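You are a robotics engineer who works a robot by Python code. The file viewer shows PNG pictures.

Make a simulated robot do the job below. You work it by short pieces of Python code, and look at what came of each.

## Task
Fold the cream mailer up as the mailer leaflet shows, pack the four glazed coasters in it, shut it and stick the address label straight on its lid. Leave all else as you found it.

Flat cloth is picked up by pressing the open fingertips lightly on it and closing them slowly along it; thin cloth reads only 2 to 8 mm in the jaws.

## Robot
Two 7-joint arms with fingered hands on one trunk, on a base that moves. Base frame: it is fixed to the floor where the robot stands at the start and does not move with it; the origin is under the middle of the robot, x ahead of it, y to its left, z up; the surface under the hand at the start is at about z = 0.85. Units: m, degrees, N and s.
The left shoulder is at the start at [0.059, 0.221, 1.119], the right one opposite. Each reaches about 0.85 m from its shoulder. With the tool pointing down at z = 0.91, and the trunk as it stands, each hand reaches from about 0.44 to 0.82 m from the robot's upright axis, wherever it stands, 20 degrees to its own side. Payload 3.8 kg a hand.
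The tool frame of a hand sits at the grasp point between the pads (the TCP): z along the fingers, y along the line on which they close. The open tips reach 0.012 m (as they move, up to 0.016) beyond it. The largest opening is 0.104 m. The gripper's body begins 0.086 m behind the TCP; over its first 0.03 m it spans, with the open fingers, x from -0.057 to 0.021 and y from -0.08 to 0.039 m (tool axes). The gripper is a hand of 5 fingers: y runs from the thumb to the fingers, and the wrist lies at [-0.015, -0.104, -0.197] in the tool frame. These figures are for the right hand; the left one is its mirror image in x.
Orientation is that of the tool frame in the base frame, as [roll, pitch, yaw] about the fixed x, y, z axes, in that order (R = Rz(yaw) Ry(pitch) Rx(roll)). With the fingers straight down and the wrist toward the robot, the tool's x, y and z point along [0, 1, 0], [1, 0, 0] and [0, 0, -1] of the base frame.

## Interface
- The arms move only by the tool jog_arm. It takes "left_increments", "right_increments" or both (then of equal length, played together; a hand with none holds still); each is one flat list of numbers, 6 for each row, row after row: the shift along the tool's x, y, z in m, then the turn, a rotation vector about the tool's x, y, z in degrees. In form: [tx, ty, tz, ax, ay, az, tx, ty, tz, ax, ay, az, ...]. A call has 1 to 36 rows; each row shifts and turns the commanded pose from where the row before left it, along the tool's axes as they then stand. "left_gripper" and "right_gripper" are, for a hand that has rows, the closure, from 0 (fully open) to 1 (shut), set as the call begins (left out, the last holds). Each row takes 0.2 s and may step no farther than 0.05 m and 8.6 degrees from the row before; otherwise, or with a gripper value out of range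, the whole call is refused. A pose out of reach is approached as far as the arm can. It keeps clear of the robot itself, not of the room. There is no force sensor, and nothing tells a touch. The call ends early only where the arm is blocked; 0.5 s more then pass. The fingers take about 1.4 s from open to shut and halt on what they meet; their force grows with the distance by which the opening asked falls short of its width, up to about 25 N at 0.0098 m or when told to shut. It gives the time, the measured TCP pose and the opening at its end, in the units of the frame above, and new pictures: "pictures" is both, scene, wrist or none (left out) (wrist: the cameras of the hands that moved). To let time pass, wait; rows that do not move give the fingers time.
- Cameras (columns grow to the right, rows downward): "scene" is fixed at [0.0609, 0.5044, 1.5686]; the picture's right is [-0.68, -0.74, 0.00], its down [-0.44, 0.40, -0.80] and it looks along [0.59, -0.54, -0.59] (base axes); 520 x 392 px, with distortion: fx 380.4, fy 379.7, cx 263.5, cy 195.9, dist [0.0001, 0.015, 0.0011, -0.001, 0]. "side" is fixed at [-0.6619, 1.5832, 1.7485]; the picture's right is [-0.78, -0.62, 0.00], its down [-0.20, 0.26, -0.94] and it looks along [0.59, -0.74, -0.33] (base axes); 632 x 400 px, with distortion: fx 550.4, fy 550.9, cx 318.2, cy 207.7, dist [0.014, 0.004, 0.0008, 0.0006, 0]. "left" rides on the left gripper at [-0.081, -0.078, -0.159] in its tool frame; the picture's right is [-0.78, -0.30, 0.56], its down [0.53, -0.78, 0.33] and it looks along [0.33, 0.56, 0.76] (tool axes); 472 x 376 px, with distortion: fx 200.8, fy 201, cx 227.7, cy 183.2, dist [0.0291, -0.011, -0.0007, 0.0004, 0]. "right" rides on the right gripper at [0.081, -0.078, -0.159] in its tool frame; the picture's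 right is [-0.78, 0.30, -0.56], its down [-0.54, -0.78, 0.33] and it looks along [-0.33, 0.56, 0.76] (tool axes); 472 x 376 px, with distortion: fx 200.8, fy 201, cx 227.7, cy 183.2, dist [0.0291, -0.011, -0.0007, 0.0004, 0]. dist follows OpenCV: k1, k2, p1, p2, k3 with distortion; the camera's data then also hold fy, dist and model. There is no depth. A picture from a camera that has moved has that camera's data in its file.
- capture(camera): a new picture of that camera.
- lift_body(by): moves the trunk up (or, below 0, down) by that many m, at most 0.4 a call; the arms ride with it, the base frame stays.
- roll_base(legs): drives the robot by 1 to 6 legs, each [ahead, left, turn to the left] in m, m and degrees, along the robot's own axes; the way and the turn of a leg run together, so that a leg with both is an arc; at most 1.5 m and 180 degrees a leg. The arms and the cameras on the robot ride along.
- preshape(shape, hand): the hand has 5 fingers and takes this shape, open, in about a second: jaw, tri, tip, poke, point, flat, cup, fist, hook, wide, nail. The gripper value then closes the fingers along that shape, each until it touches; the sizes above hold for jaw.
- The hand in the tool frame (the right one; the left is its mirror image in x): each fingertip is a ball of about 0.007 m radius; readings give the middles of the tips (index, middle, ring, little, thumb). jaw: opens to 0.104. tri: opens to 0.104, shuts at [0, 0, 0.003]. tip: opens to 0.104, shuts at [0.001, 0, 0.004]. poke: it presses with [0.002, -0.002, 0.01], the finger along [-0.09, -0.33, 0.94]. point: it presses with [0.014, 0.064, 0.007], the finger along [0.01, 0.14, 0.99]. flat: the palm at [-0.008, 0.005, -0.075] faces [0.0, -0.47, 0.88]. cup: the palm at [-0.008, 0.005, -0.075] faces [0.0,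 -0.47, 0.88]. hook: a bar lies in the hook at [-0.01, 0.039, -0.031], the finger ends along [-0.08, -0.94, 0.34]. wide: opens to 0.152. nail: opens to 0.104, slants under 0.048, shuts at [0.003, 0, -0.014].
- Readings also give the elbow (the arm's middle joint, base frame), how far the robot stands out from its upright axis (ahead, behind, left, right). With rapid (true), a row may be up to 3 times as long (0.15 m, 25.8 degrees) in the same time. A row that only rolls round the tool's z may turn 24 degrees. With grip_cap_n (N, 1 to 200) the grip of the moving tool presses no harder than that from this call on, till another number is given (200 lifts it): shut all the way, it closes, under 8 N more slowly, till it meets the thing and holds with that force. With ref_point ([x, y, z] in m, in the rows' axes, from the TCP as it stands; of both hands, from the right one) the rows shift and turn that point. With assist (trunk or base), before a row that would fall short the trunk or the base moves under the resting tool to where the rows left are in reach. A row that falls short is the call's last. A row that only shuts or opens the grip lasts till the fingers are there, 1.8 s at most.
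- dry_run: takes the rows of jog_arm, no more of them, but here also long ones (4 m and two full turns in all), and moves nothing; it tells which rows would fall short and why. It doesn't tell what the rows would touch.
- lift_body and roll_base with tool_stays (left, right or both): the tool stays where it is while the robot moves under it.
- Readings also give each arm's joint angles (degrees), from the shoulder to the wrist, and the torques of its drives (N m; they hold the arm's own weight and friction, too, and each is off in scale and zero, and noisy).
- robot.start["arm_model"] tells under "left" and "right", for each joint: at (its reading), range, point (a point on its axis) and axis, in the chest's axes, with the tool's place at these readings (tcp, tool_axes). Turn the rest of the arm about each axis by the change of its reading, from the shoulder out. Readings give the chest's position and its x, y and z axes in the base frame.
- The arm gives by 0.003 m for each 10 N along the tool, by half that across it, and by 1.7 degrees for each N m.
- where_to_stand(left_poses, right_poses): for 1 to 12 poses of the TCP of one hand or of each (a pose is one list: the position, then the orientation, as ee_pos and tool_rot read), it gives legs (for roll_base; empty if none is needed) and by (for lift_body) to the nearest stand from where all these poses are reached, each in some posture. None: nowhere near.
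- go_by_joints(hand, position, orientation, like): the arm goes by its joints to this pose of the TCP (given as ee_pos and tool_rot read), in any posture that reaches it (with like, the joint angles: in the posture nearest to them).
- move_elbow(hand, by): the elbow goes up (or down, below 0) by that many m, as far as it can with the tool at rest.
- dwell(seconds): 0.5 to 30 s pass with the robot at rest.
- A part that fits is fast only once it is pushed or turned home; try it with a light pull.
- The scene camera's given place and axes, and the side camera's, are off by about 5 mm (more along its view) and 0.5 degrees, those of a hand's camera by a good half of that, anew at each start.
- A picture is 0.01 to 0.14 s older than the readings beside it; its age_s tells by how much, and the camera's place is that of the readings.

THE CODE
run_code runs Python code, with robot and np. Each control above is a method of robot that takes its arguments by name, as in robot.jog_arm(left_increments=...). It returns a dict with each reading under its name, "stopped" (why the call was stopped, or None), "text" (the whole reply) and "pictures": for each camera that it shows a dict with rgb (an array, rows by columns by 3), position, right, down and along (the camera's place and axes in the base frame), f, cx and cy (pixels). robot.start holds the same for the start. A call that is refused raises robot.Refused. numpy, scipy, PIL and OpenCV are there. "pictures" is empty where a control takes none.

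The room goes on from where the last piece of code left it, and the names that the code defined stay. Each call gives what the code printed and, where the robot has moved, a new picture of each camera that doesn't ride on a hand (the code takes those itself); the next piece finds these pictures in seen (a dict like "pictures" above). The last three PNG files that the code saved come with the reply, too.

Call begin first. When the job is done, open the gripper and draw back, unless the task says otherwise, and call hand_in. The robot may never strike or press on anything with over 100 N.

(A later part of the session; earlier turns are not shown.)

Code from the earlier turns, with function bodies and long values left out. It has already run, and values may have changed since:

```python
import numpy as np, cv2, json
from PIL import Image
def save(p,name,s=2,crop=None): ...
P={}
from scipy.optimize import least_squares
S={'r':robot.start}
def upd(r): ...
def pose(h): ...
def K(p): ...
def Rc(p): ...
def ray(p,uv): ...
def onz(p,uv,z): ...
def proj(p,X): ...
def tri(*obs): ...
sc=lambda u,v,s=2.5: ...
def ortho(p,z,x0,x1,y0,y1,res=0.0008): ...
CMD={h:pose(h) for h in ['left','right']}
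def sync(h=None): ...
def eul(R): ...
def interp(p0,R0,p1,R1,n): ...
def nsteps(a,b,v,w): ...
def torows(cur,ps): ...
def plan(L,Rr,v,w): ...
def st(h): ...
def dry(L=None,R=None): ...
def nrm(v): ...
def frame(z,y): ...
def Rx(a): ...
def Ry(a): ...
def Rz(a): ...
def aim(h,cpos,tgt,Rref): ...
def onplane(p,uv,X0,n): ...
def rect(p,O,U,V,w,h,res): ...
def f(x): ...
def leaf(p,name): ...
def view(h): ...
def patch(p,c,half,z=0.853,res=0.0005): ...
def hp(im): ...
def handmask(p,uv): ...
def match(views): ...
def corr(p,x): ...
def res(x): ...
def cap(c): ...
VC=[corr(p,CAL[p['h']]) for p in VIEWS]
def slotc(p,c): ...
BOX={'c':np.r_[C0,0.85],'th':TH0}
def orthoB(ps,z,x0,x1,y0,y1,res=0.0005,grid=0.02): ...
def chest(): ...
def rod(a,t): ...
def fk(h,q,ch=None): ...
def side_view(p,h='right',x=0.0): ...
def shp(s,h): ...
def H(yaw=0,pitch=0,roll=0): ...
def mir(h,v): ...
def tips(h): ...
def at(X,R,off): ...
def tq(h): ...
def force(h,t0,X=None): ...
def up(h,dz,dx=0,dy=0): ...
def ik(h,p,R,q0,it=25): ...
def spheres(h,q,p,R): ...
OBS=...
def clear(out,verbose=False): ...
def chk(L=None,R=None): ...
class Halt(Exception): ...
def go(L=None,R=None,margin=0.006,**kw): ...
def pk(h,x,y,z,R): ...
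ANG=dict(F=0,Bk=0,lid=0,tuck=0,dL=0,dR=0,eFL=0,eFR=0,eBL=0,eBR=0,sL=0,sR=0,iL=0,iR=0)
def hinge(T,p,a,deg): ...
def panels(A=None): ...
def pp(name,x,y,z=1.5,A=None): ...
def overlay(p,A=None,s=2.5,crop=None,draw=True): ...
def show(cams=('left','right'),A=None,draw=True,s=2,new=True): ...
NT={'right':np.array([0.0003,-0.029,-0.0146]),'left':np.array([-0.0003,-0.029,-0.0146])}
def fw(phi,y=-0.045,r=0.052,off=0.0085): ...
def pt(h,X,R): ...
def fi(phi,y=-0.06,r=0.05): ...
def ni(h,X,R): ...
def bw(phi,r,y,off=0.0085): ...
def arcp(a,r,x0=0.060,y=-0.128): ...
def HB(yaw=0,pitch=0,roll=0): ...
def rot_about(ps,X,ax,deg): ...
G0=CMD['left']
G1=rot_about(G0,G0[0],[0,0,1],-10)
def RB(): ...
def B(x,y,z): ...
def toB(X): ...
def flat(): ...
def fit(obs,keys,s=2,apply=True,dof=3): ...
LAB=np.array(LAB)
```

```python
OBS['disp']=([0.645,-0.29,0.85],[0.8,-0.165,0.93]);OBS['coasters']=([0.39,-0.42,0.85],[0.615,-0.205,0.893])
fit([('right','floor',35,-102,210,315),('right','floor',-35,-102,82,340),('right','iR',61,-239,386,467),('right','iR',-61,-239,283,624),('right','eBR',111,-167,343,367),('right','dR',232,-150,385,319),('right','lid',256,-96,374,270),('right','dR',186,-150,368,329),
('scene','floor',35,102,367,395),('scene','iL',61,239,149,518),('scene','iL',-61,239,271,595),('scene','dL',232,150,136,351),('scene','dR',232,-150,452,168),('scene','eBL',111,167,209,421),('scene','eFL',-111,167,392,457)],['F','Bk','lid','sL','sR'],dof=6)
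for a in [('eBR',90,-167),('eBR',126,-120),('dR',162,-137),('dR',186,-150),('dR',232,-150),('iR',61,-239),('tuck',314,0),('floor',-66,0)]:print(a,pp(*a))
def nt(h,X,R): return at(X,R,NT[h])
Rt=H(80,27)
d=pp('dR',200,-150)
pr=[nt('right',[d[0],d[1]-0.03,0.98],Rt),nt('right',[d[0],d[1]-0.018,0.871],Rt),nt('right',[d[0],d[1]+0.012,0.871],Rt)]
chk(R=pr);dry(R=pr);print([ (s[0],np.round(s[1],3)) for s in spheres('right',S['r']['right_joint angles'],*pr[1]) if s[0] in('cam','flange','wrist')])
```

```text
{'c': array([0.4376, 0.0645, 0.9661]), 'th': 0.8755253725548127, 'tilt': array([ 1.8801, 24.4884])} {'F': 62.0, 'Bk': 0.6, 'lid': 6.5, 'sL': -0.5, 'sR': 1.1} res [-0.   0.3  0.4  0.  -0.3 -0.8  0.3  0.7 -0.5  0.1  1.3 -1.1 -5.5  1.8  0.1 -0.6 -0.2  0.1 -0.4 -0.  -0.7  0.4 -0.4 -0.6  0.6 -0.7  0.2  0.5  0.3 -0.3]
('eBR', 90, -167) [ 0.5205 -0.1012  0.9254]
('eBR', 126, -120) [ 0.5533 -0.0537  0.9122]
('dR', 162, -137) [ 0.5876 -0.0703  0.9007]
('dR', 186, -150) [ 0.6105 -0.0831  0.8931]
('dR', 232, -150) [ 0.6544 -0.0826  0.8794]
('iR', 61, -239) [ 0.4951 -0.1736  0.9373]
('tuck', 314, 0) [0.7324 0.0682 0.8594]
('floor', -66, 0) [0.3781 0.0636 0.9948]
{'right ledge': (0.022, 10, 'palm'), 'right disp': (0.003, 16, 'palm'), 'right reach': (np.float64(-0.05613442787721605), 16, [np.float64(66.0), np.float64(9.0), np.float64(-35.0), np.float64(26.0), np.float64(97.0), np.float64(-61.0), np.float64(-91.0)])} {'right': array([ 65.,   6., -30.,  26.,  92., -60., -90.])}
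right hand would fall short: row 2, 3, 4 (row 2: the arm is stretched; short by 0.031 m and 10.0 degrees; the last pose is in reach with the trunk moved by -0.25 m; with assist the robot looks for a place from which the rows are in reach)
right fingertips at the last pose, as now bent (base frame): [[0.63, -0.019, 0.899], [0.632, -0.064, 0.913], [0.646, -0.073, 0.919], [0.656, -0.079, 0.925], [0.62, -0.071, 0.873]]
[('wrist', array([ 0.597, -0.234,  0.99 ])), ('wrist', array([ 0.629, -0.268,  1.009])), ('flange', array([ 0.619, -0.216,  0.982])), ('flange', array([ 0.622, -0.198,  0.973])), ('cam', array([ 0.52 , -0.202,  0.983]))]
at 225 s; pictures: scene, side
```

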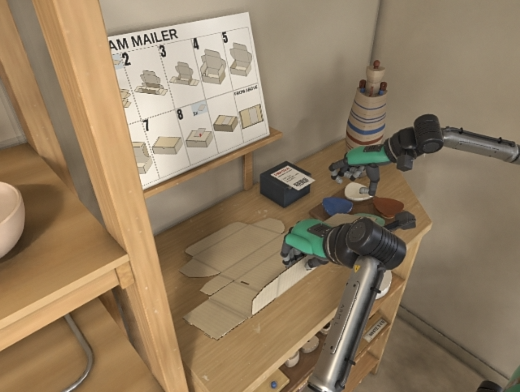

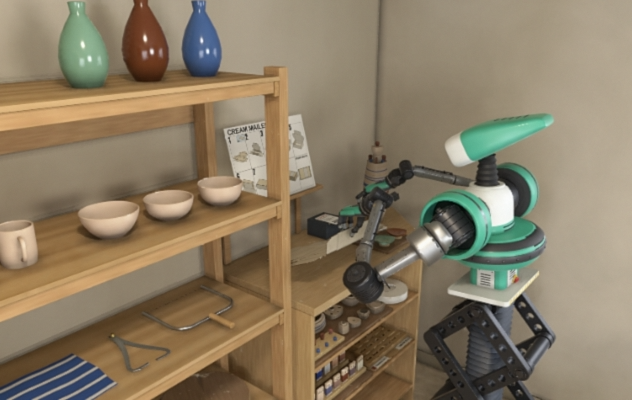

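```python
go(L=up('left',0.0,-0.03),v=0.01,q=True);BOX['c']+=[-0.03,0,0]
r=upd(robot.roll_base(legs=[[0.03,0,0]],tool_stays='left'));sync();print(r['robot x, y, heading']);st('left')
Rt=H(72,32)
d=pp('dR',205,-150);print(d)
pr=[nt('right',[d[0]-0.005,d[1]-0.025,0.98],Rt),nt('right',[d[0]-0.005,d[1]-0.016,0.873],Rt),nt('right',[d[0]+0.003,d[1]+0.012,0.873],Rt)]
chk(R=pr);dry(R=pr);print([ (s[0],np.round(s[1],3)) for s in spheres('right',S['r']['right_joint angles'],*pr[1]) if s[0] in('cam','flange','wrist')])
```

```text
[-0.0587, 0.0015, 0.2]
left p [0.3501 0.0919 1.0372] err mm [0. 0. 0.] rot err [0. 0. 0.] w 0.0 q [42.9, 41.0, -41.7, 143.9, 24.0, -99.6, 53.3] elb [0.1359, 0.3983, 1.0341]
[ 0.5987 -0.0829  0.8875]
{'right disp': (0.017, 16, 'palm'), 'right coasters': (0.032, 15, 'wrist'), 'right reach': (np.float64(-0.005693203713793745), 17, [np.float64(73.0), np.float64(2.0), np.float64(-43.0), np.float64(6.0), np.float64(117.0), np.float64(-66.0), np.float64(-101.0)])} {'right': array([  73.,    2.,  -43.,    6.,  117.,  -66., -101.])}
right hand would fall short: row 3 (row 3: the arm is stretched; short by 0.022 m and 0.0 degrees; the last pose is in reach with the trunk moved by -0.1 m; with assist the robot looks for a place from which the rows are in reach)
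right fingertips at the last pose, as now bent (base frame): [[0.616, -0.025, 0.903], [0.611, -0.071, 0.914], [0.625, -0.082, 0.919], [0.634, -0.09, 0.925], [0.6, -0.073, 0.873]]
[('wrist', array([ 0.543, -0.239,  0.978])), ('wrist', array([ 0.574, -0.273,  0.998])), ('flange', array([ 0.57 , -0.221,  0.974])), ('flange', array([ 0.576, -0.203,  0.966])), ('cam', array([ 0.474, -0.194,  0.974]))]
at 228 s; pictures: scene, side
```

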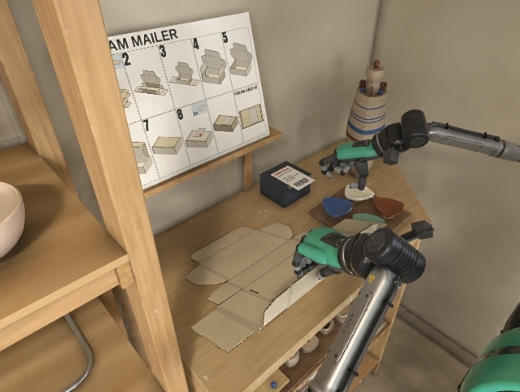

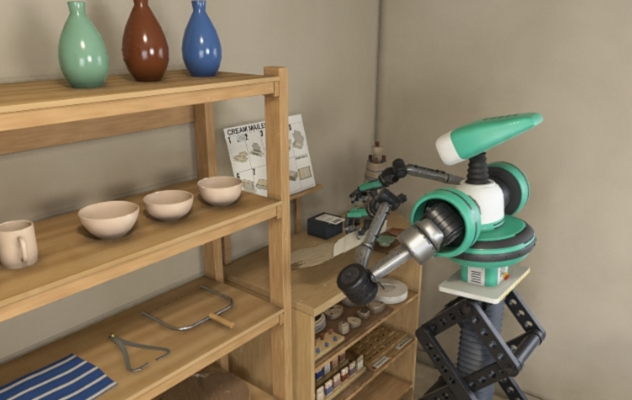

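```python
r=upd(robot.roll_base(legs=[[0.0,0,12]],tool_stays='both'));sync();print(r['robot x, y, heading']);st('left')
Rt=H(70,30)
pr=[nt('right',[d[0]-0.005,d[1]-0.025,0.98],Rt),nt('right',[d[0]-0.005,d[1]-0.016,0.873],Rt),nt('right',[d[0]+0.002,d[1]+0.012,0.873],Rt)]
chk(R=pr);dry(R=pr);
```

```text
[-0.0608, 0.0008, 12.1]
left p [0.3501 0.0919 1.0373] err mm [0. 0. 0.] rot err [0. 0. 0.] w 0.0 q [49.4, 28.2, -50.3, 134.8, 22.8, -96.2, 47.1] elb [0.104, 0.3826, 1.028]
{'right disp': (0.02, 15, 'palm'), 'right coasters': (0.037, 14, 'flange')} {'right': array([ 53.,  35., -46.,  53., 120., -51., -80.])}
every row is in reach
right fingertips at the last pose, as now bent (base frame): [[0.616, -0.025, 0.902], [0.61, -0.071, 0.914], [0.623, -0.082, 0.919], [0.632, -0.09, 0.925], [0.598, -0.073, 0.873]]
at 230 s; pictures: scene, side
```

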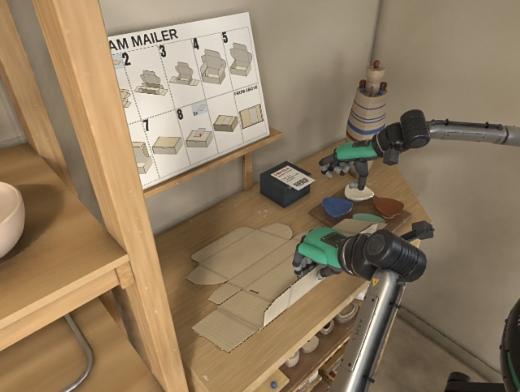

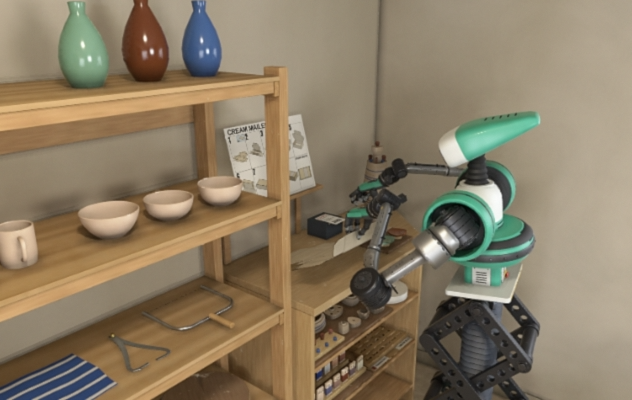

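```python
go(R=pr[0],q=True)
go(R=pr[1],v=0.012)
show(('right','scene'))
```

```text
right p [ 0.605  -0.0704  0.8749] err mm [-0.  -1.9  0. ] rot err [-0.3  0.1 -0. ] w 0.0433 q [50.2, 38.0, -42.4, 56.6, 119.2, -52.6, -80.0] elb [0.2368, -0.3302, 1.0465]
at 235 s; pictures: scene, side, v0_right.png, v1_scene.png
```

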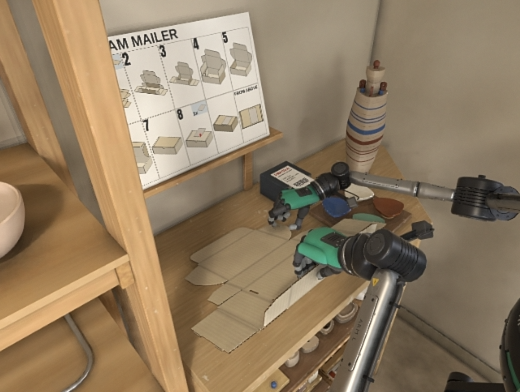

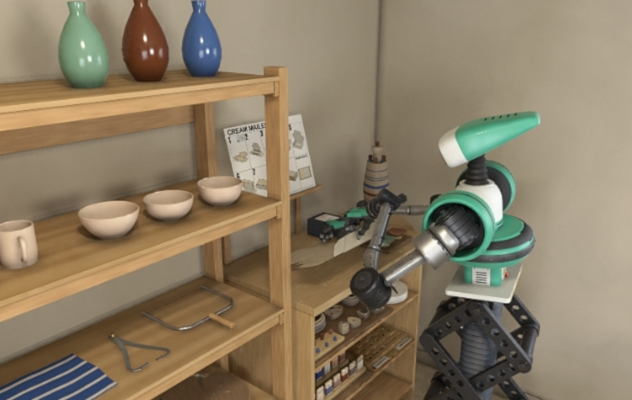

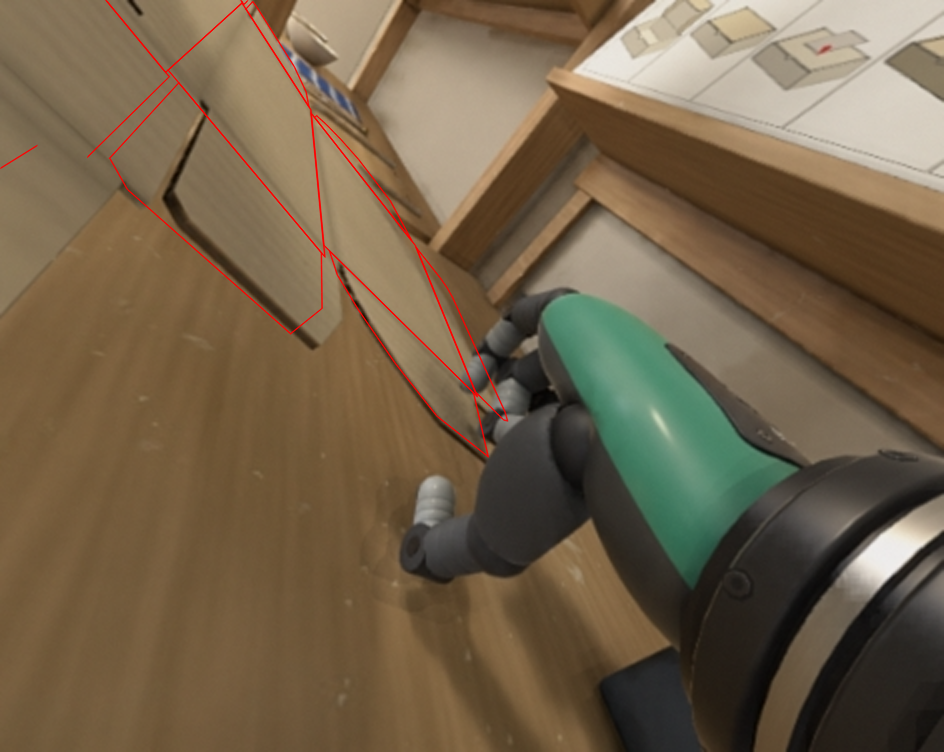

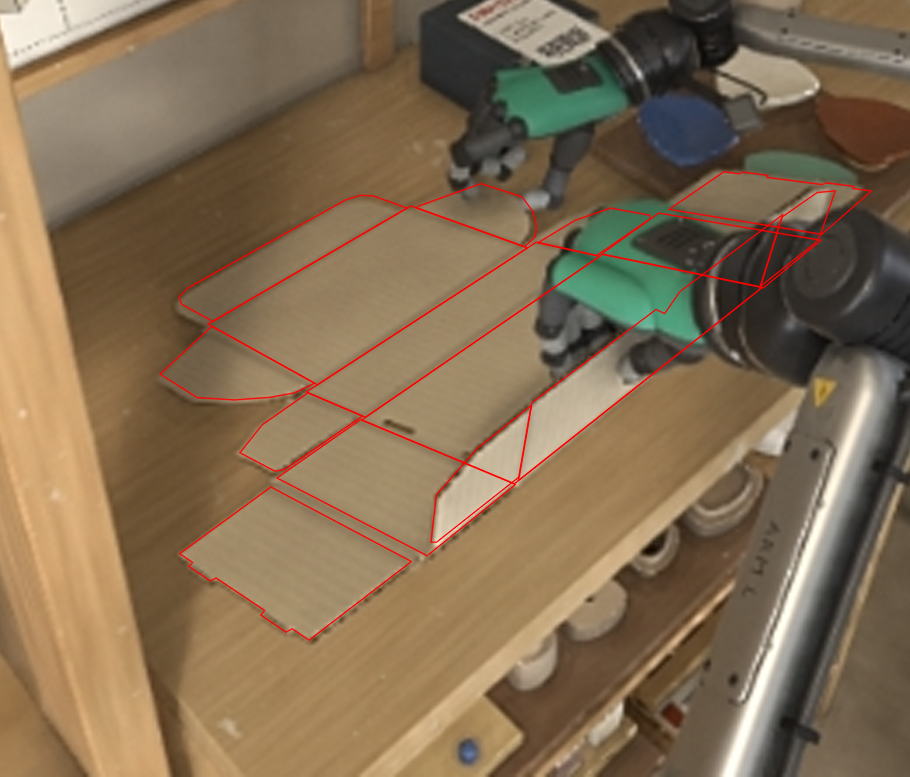

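```python
go(R=pr[2],v=0.006,q=True)
gl_=CMD['left'];tgt=(np.array([0.362,0.095,0.892]),HB(-10,5))
BOX_th=BOX['th'];tgt=(np.array([0.364,0.095,0.893]),Ry(3)@G1[1])
mid=((gl_[0]+tgt[0])/2,gl_[1])
go(L=[mid,tgt],R=[nt('right',[d[0]+0.026,d[1]+0.012,0.876],Rt),nt('right',[d[0]+0.038,d[1]+0.012,0.882],Rt)],v=0.01)
flat();BOX['c'][:2]=[0.436,0.066];ANG.update(F=75,Bk=12,lid=5,sL=0,sR=0)
show(('right','scene'))
```

```text
left p [0.3643 0.0946 0.8935] err mm [ 0.3 -0.4  0.5] rot err [-0.1 -0.1 -0.4] w 0.0 q [38.9, 31.6, -57.6, 122.1, 17.6, -79.0, 46.5] elb [0.0597, 0.3857, 0.9941]
right p [ 0.6474 -0.0421  0.884 ] err mm [-0.6 -1.6  0.1] rot err [-0.2  0.1 -0. ] w 0.0435 q [61.7, 25.5, -42.6, 34.2, 116.6, -57.9, -85.9] elb [0.2756, -0.2662, 1.0751]
at 240 s; pictures: scene, side, v0_right.png, v1_scene.png
```

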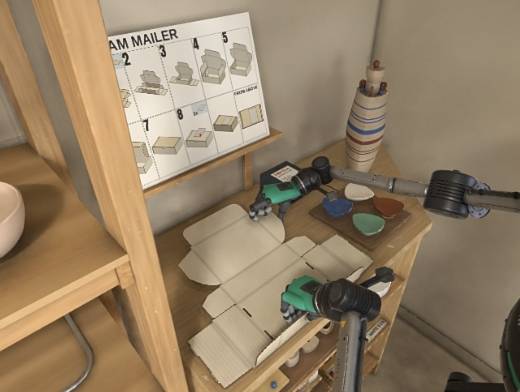

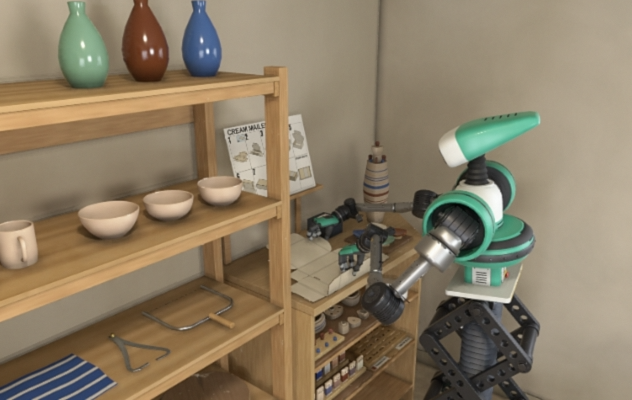

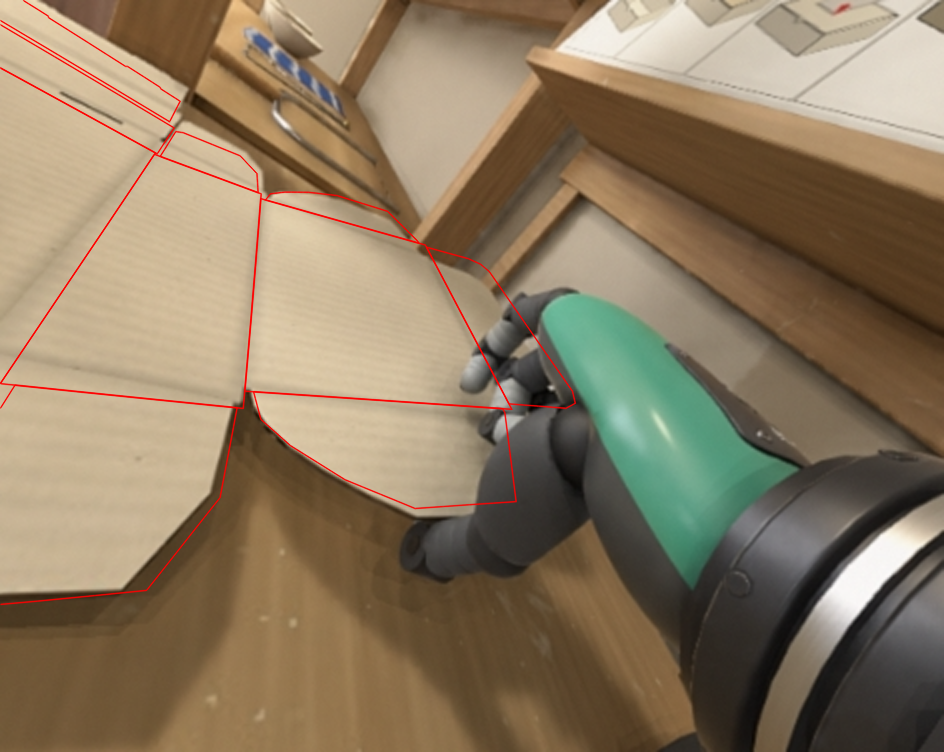

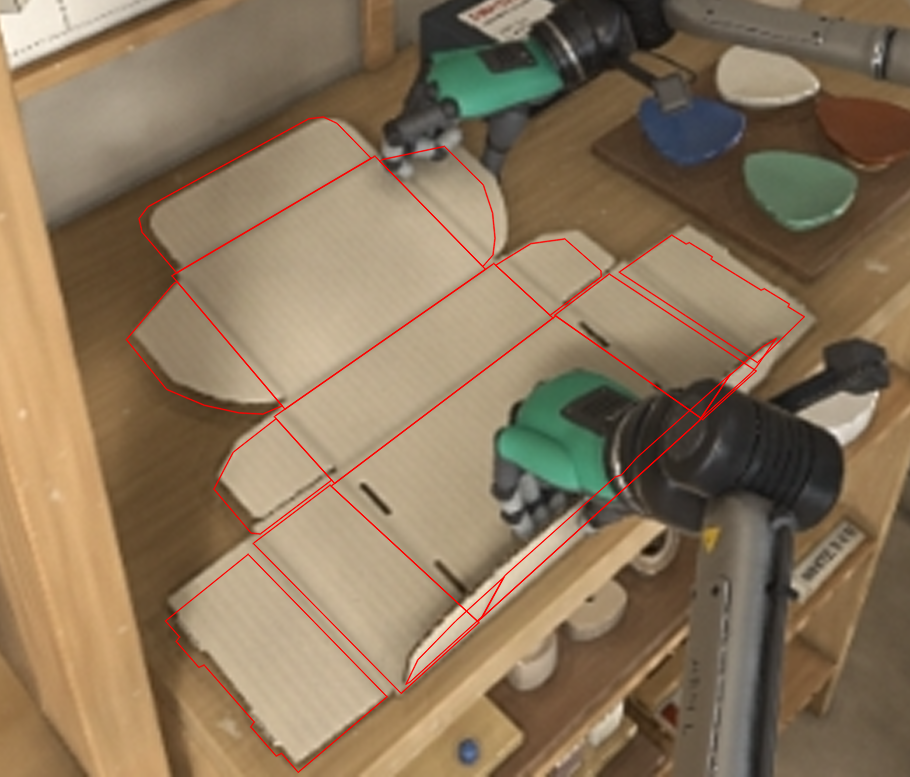

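```python
go(gl=0.6,q=True)
go(L=up('left',0.09),q=True)
shp('poke','left')
RLh=H(-55,10)
go(L=pk('left',0.02,-0.035,0.10,RLh),q=True)
go(L=pk('left',0.02,-0.035,0.003,RLh),v=0.012)
show(('left','right','scene'))
```

```text
left p [0.4572 0.0347 0.8637] err mm [-0.1  0.9  7.4] rot err [-0.2 -0.8 -0. ] w 0.0002 q [48.5, 19.1, -55.3, 85.8, 61.0, -53.3, -21.8] elb [0.1178, 0.3388, 1.0127]
at 249 s; pictures: scene, side, v0_left.png, v1_right.png, v2_scene.png
```

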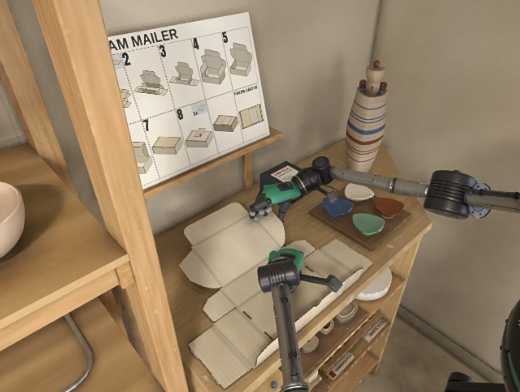

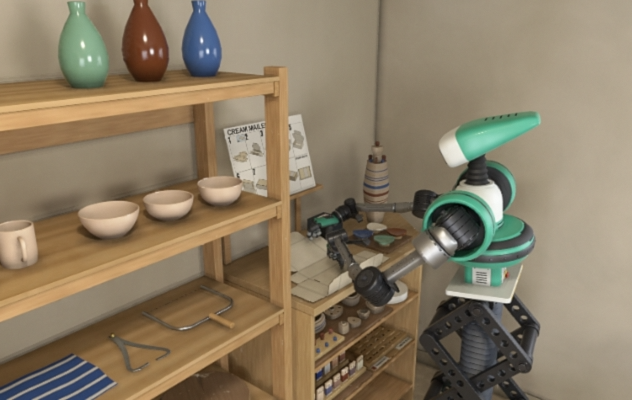

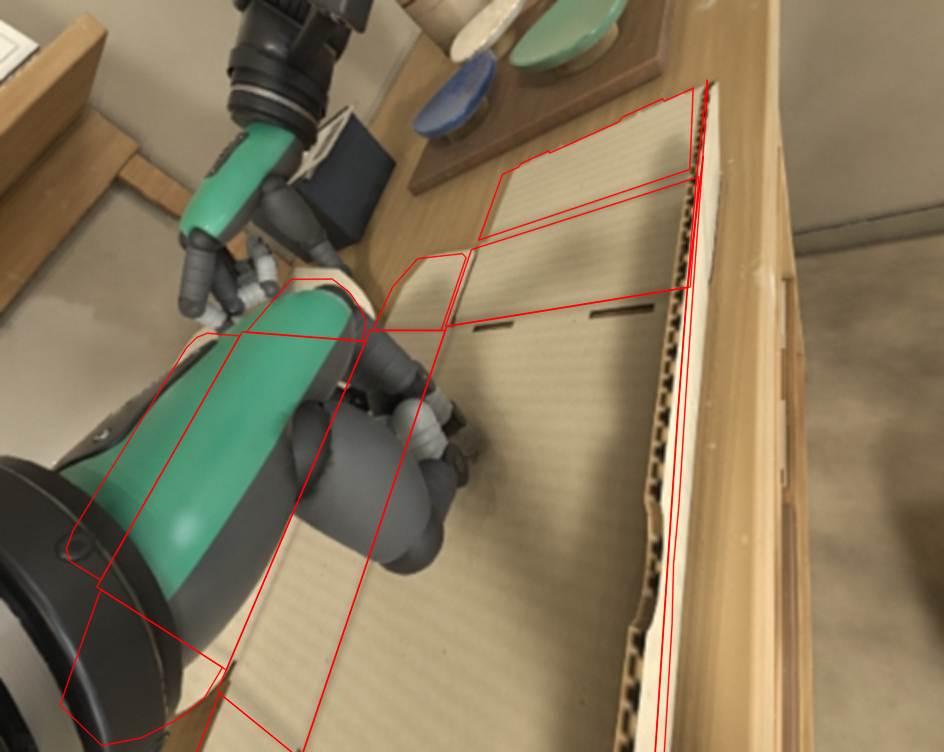

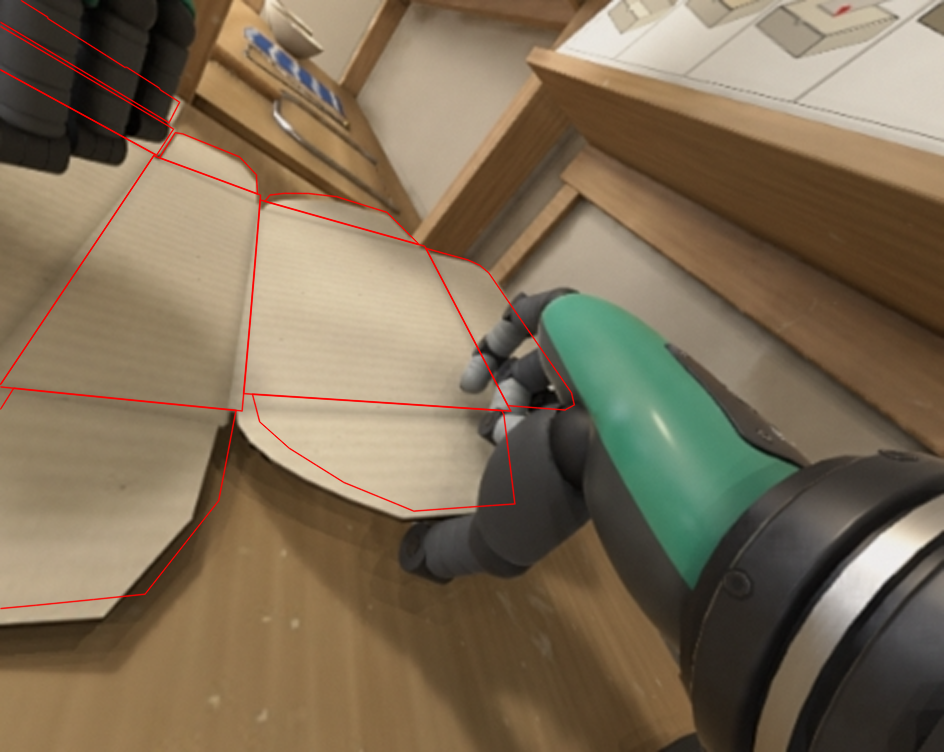

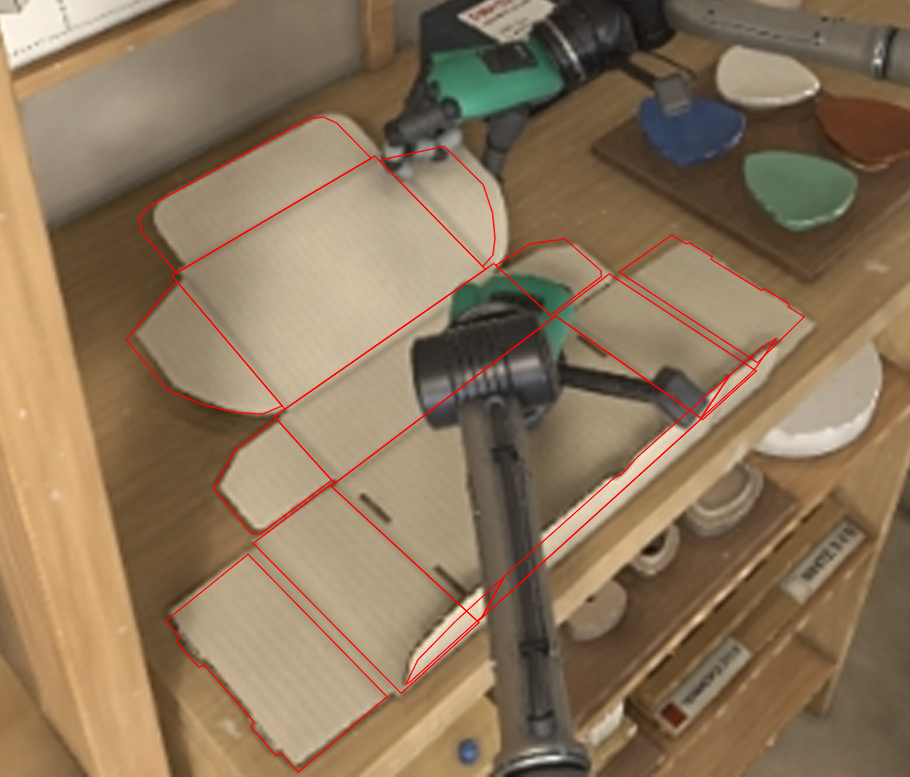

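```python
fit([('left','floor',35,-102,493,326),('left','floor',-35,-102,622,311),('scene','floor',35,102,376,508),('scene','floor',35,-102,592,346),('scene','iL',-61,239,300,768),('scene','iR',-61,-239,816,322),('left','F',(-128,10),(-128,100),628,700),('left','F',(-128,-10),(-128,-100),680,270)],['F'])
print(toB(tips('right')[4]))
yb=RB()[:,1];hB=B(0.066,0,0.0015);T0=CMD['right']
def swing(a,k=0.8):
    X=T0[0]+T0[1]@NT['right'];X=hB+rod(yb,np.radians(-a))@(X-hB);return nt('right',X,rod(yb,np.radians(-a*k))@T0[1])
pr=[swing(a) for a in (10,20,30,40,50)]
chk(R=pr);go(R=pr[:3],v=0.008,w=3)
show(('right','scene'),dict(Bk=38,lid=14))
```

```text
{'c': array([0.4322, 0.0705, 0.85  ]), 'th': -1.7598797336055514, 'tilt': array([0., 0.])} {'F': 84.5} res [-0.1  1.9  0.9  3.4 -3.   0.5 -1.   1.  -6.1  0.9 -0.2  2.9 -3.2  1. ]
[ 0.2062 -0.1362  0.0339]
{'right disp': (0.03, 0, 'palm')} {'right': array([  31.,   48.,  -29.,   96.,  116.,  -28., -100.])}
right p [ 0.6115 -0.0395  0.9561] err mm [-0.5 -0.1  0.9] rot err [-0.  -0.2 -0.3] w 0.0437 q [44.1, 43.4, -37.6, 77.9, 116.1, -37.0, -88.9] elb [0.2169, -0.3603, 1.0462]
at 252 s; pictures: scene, side, v0_right.png, v1_scene.png
```

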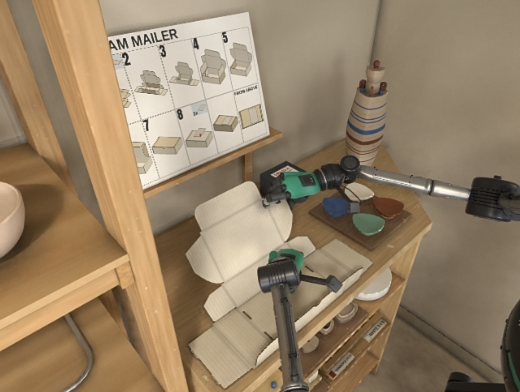

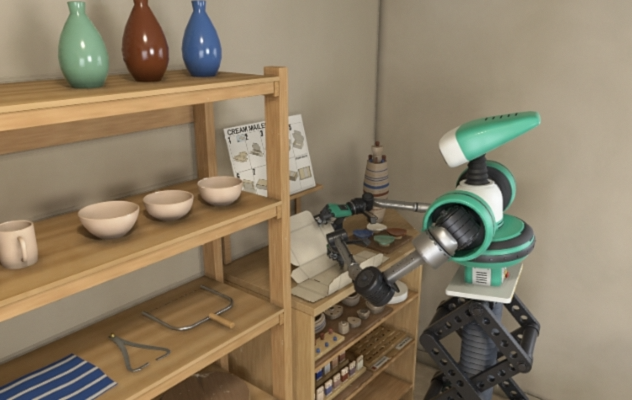

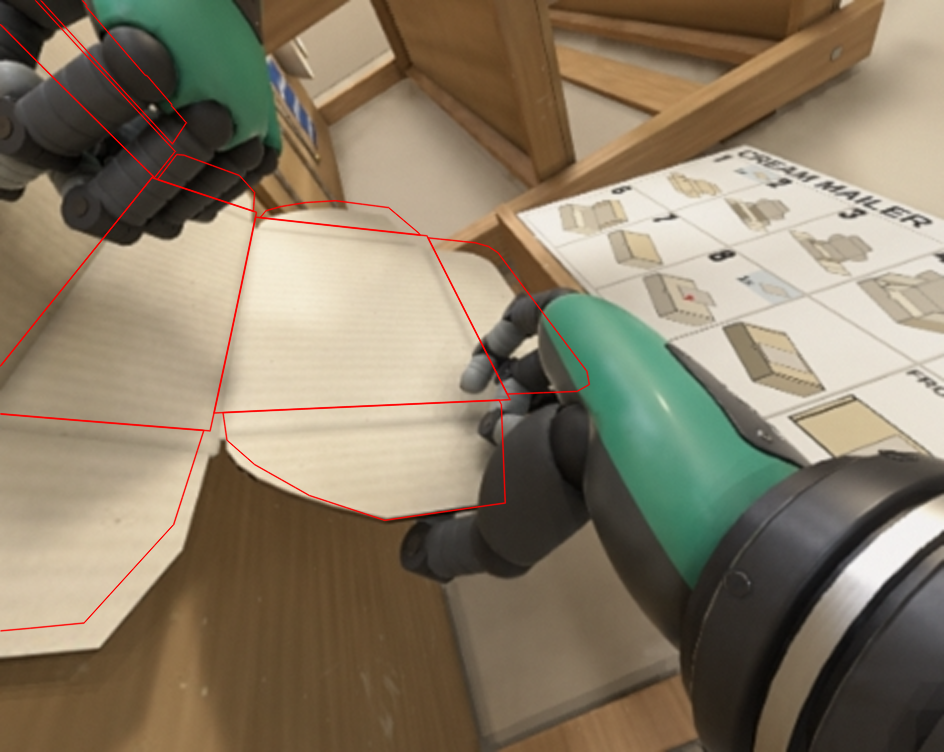

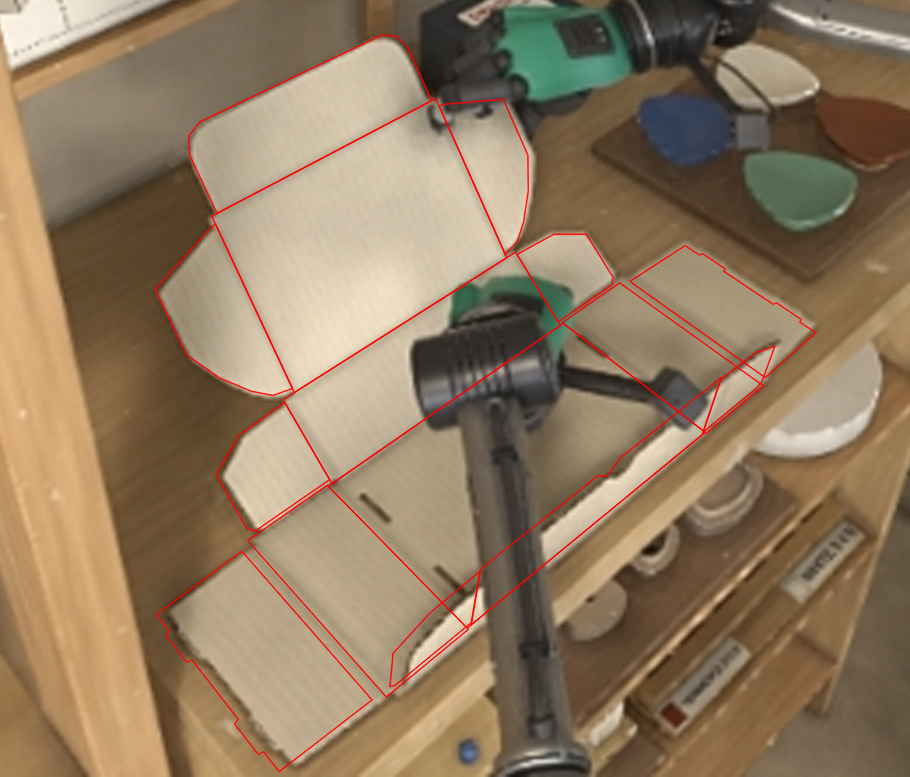

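```python
go(R=[swing(40),swing(50),swing(56)],v=0.008,w=3,q=True)
upd(robot.dwell(seconds=6))
Image.fromarray(overlay(cap('scene'),dict(Bk=60,lid=20),3.5,(140,170,400,392))).save('a.png')
go(R=[swing(45),swing(35),swing(25)],v=0.01,w=3,q=True)
show(('right','scene'),dict(Bk=36,lid=2))
```

```text
at 264 s; pictures: scene, side, a.png, v0_right.png, v1_scene.png
```

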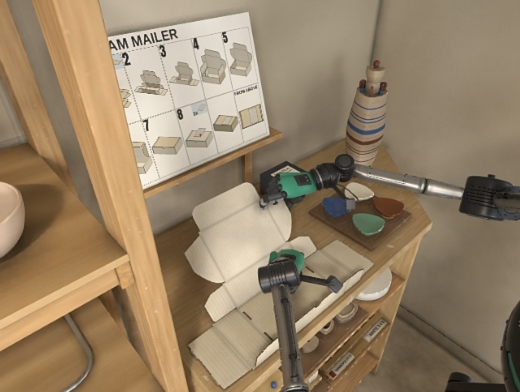

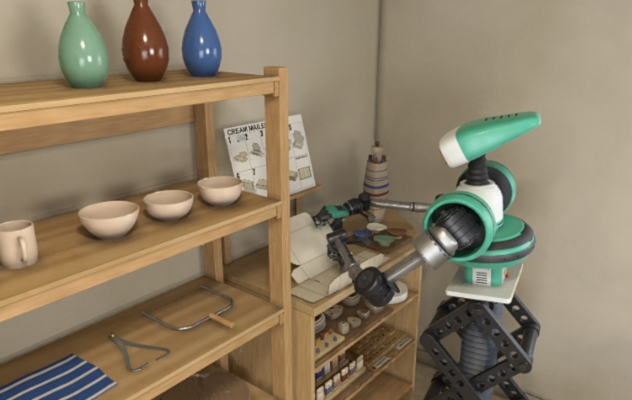

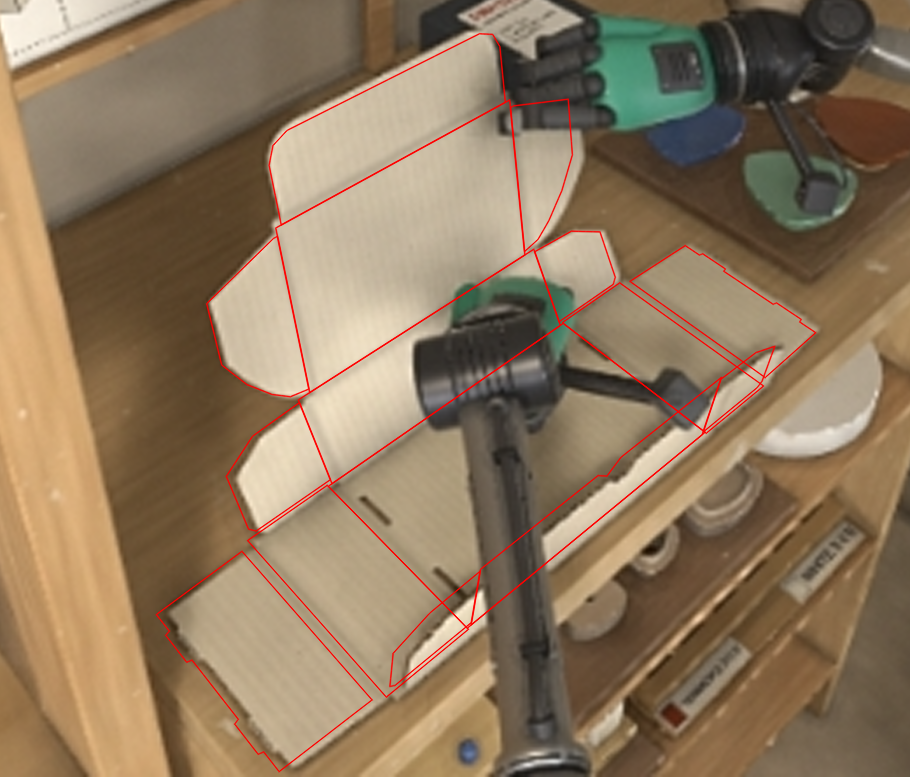

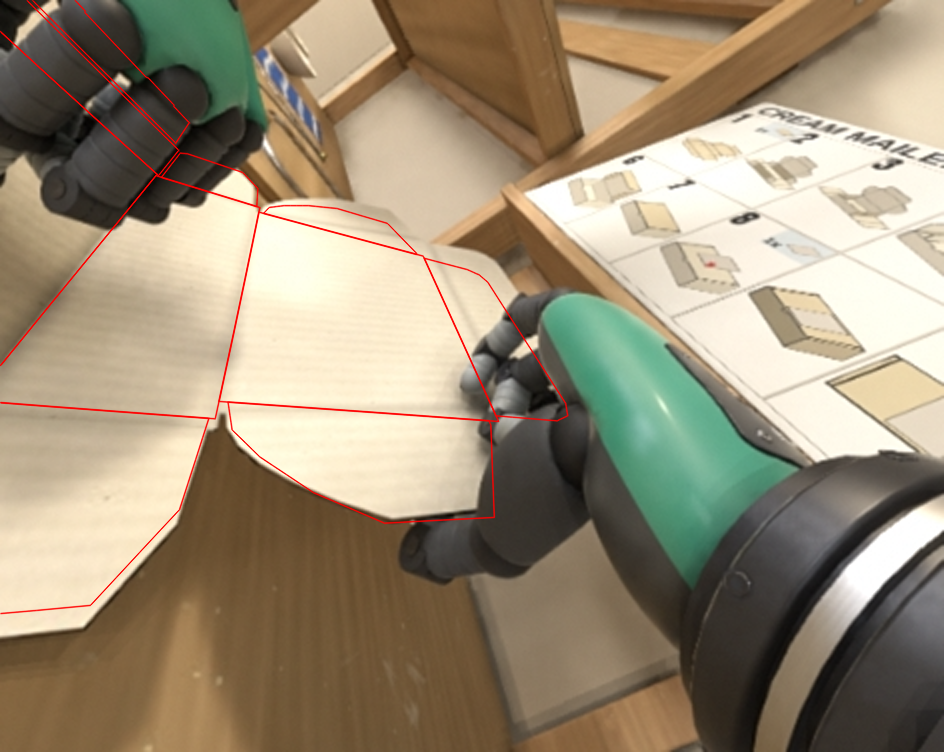

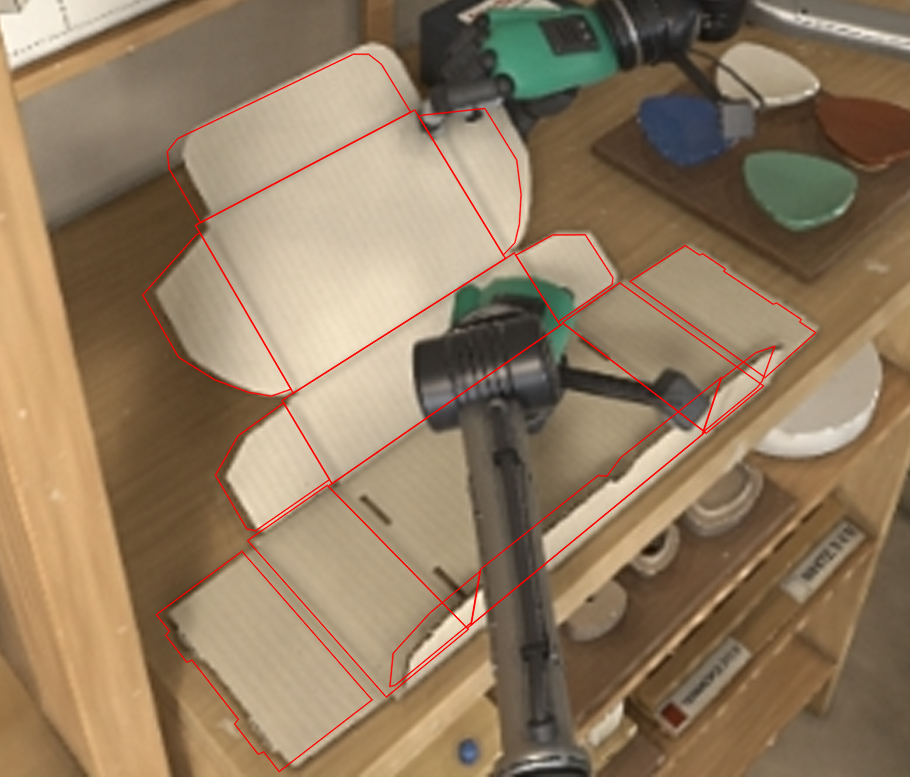

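```python
go(R=swing(15),v=0.008,w=3,q=True)
go(R=up('right',0.005,0,-0.035),v=0.008,q=True)
go(R=up('right',0.07,-0.03,-0.04),v=0.015,q=True)
def chain(pts,rs,name):
    o=[]
    for i in range(len(pts)-1):
        a,b=np.array(pts[i],float),np.array(pts[i+1],float);n=max(1,int(np.ceil(np.linalg.norm(b-a)/10)))
        for k in range(n): o.append((name+str(i),a+(b-a)*k/n,rs[i]+(rs[i+1]-rs[i])*k/n))
    o.append((name+'tip',np.array(pts[-1],float),rs[-1]));return o
FR=[11,9.5,8.5,7];TRd=[16,12,9.5,7.5]
def handmodel(shape,g=0):
    curl=lambda x,dz,py=29:[(x,29,-78+dz),(x,py,-31+dz),(x,py-27,-31+dz),(x,-5,-47+dz)]
    cur=lambda py:chain(curl(-10,0,py),FR,'mid')+chain(curl(-26,-5,py-2),FR,'ring')+chain(curl(-41,-11,py-4),FR,'lit')
    if shape=='poke': o=chain([(8,29,-78),(5,19,-31),(3,10,-8),(2,2,3.5)],FR,'ind')+cur(31)+chain([(6,-33,-97),(11,-43,-48),(12,-19,-23),(10,1,-39)],TRd,'th')
    elif shape=='point': o=chain([(8,29,-78),(12,46,-34),(13,57,-10),(14,63.7,1.6)],FR,'ind')+cur(25)+chain([(6,-30,-97),(13,-17,-53),(17,11,-29),(18,32,-27)],TRd,'th')
    elif shape=='nail': o=chain([(8,29,-78),(4,56,-40),(2,42,-18),(.5,29,-13.7)],FR,'ind')+cur(29)+chain([(6,-34,-97),(3,-46,-53),(1,-52,-19),(.3,-29,-14.6)],TRd,'th')
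    elif shape=='flat': o=sum([chain([(x0,29,-78),tuple(np.array([x0,29,-78])*.45+np.array(t)*.55),tuple(np.array([x0,29,-78])*.15+np.array(t)*.85),t],FR,n) for n,x0,t in[('ind',8,(13,97,-23)),('mid',-11,(-11,105,-18)),('ring',-28,(-34,95,-20)),('lit',-45,(-56,72,-33))]],[])+chain([(8,-20,-100),(25,15,-78),(35,38,-60),(42,56,-48)],TRd,'th')
    else:
        L_=lambda a,b:[tuple(np.array(p)*(1-g)+np.array(q)*g) for p,q in zip(a,b)]
        o=chain(L_([(8,29,-78),(7,61,-40),(6,61,-12),(6,59,3)],[(8,29,-78),(7,21,-31),(6,12,-8),(6,5,4)]),FR,'ind')+chain(L_([(6,-33,-97),(3,-44,-50),(1,-57,-16),(0,-60,2)],[(6,-28,-97),(3,-26,-46),(1,-13,-14),(0,-6,2)]),TRd,'th')
        if shape=='tip': o+=cur(29)
        else:
            for n,x,dz in[('mid',-11,0),('ring',-28,-3),('lit',-43,-17)]: o+=chain(L_([(x,29,-78),(x,63,-40+dz/2),(x,62,-12+dz),(x,59,3+dz)],[(x,29,-78),(x,30,-31+dz/2),(x,14,-8+dz),(x,5,4+dz)]),FR,n)
    o+=[('palm',np.array([x,y,z],float),16) for x in(5,-18,-41) for y,z in[(-48,-116),(-25,-106),(-2,-95),(18,-84)]]
    o+=[('flange',np.array([-15,-104+.6*k,-197+.8*k]),40) for k in(0,30,60)]+[('cam',np.array([85,-83,-168.]),22),('cam',np.array([50,-78,-160.]),14)]
    return [s[0] for s in o],np.array([s[1] for s in o])/1000,np.array([s[2] for s in o])/1000
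def hw(h,ps,hm):
    C=hm[1]*(np.array([-1,1,1]) if h=='left' else 1);return ps[0]+C@ps[1].T
def pdist(C,A=None,only=None):
    Cb=(C-BOX['c'])@RB();out={}
    for k,(T,pl) in panels(A).items():
        if only and k not in only: continue
        q=(Cb-T[:3,3])@T[:3,:3];a=np.array(pl,float)/1000;b=np.roll(a,-1,0);e=b-a;w=q[:,None,:2]-a
        t=np.clip((w*e).sum(2)/(e*e).sum(1),0,1);d=np.linalg.norm(w-t[...,None]*e,axis=2).min(1)
        cr=((a[:,1]>q[:,1:2])!=(b[:,1]>q[:,1:2]))&(q[:,0:1]<e[:,0]*(q[:,1:2]-a[:,1])/np.where(e[:,1]==0,1e-9,e[:,1])+a[:,0])
        d[cr.sum(1)%2==1]=0;out[k]=np.hypot(d,np.maximum(abs(q[:,2]-.0015)-.0015,0))
    return out
def hclear(h,ps,hm,A=None,skip=(),other=None,n=4):
    C=hw(h,ps,hm);res=[];keep=np.array([not any(nm.startswith(s) for s in skip) for nm in hm[0]]);idx=np.where(keep)[0]
    for k,d in pdist(C[keep],A).items():
        d=d-hm[2][keep];j=d.argmin();res.append((round(d[j]*1000,1),k,hm[0][idx[j]]))
    for k,(a,b) in OBS.items():
        d=np.linalg.norm(np.maximum(0,np.maximum(a-C,C-b)),axis=1)-hm[2]
        if k=='table': d[~keep]=1
        j=d.argmin();res.append((round(d[j]*1000,1),k,hm[0][j]))
    if other is not None:
        D=np.linalg.norm(C[:,None]-hw(*other)[None],axis=2)-hm[2][:,None]-other[2][2][None];j=np.unravel_index(D.argmin(),D.shape);res.append((round(D[j]*1000,1),'other '+other[2][0][j[1]],hm[0][j[0]]))
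    return [(float(a),b,c) for a,b,c in sorted(res)[:n]]
HM={s:handmodel(s) for s in['poke','point','nail','flat']}
show(('left','right','scene'),dict(Bk=28,lid=2))
```

```text
at 268 s; pictures: scene, side, v0_left.png, v1_right.png, v2_scene.png
```

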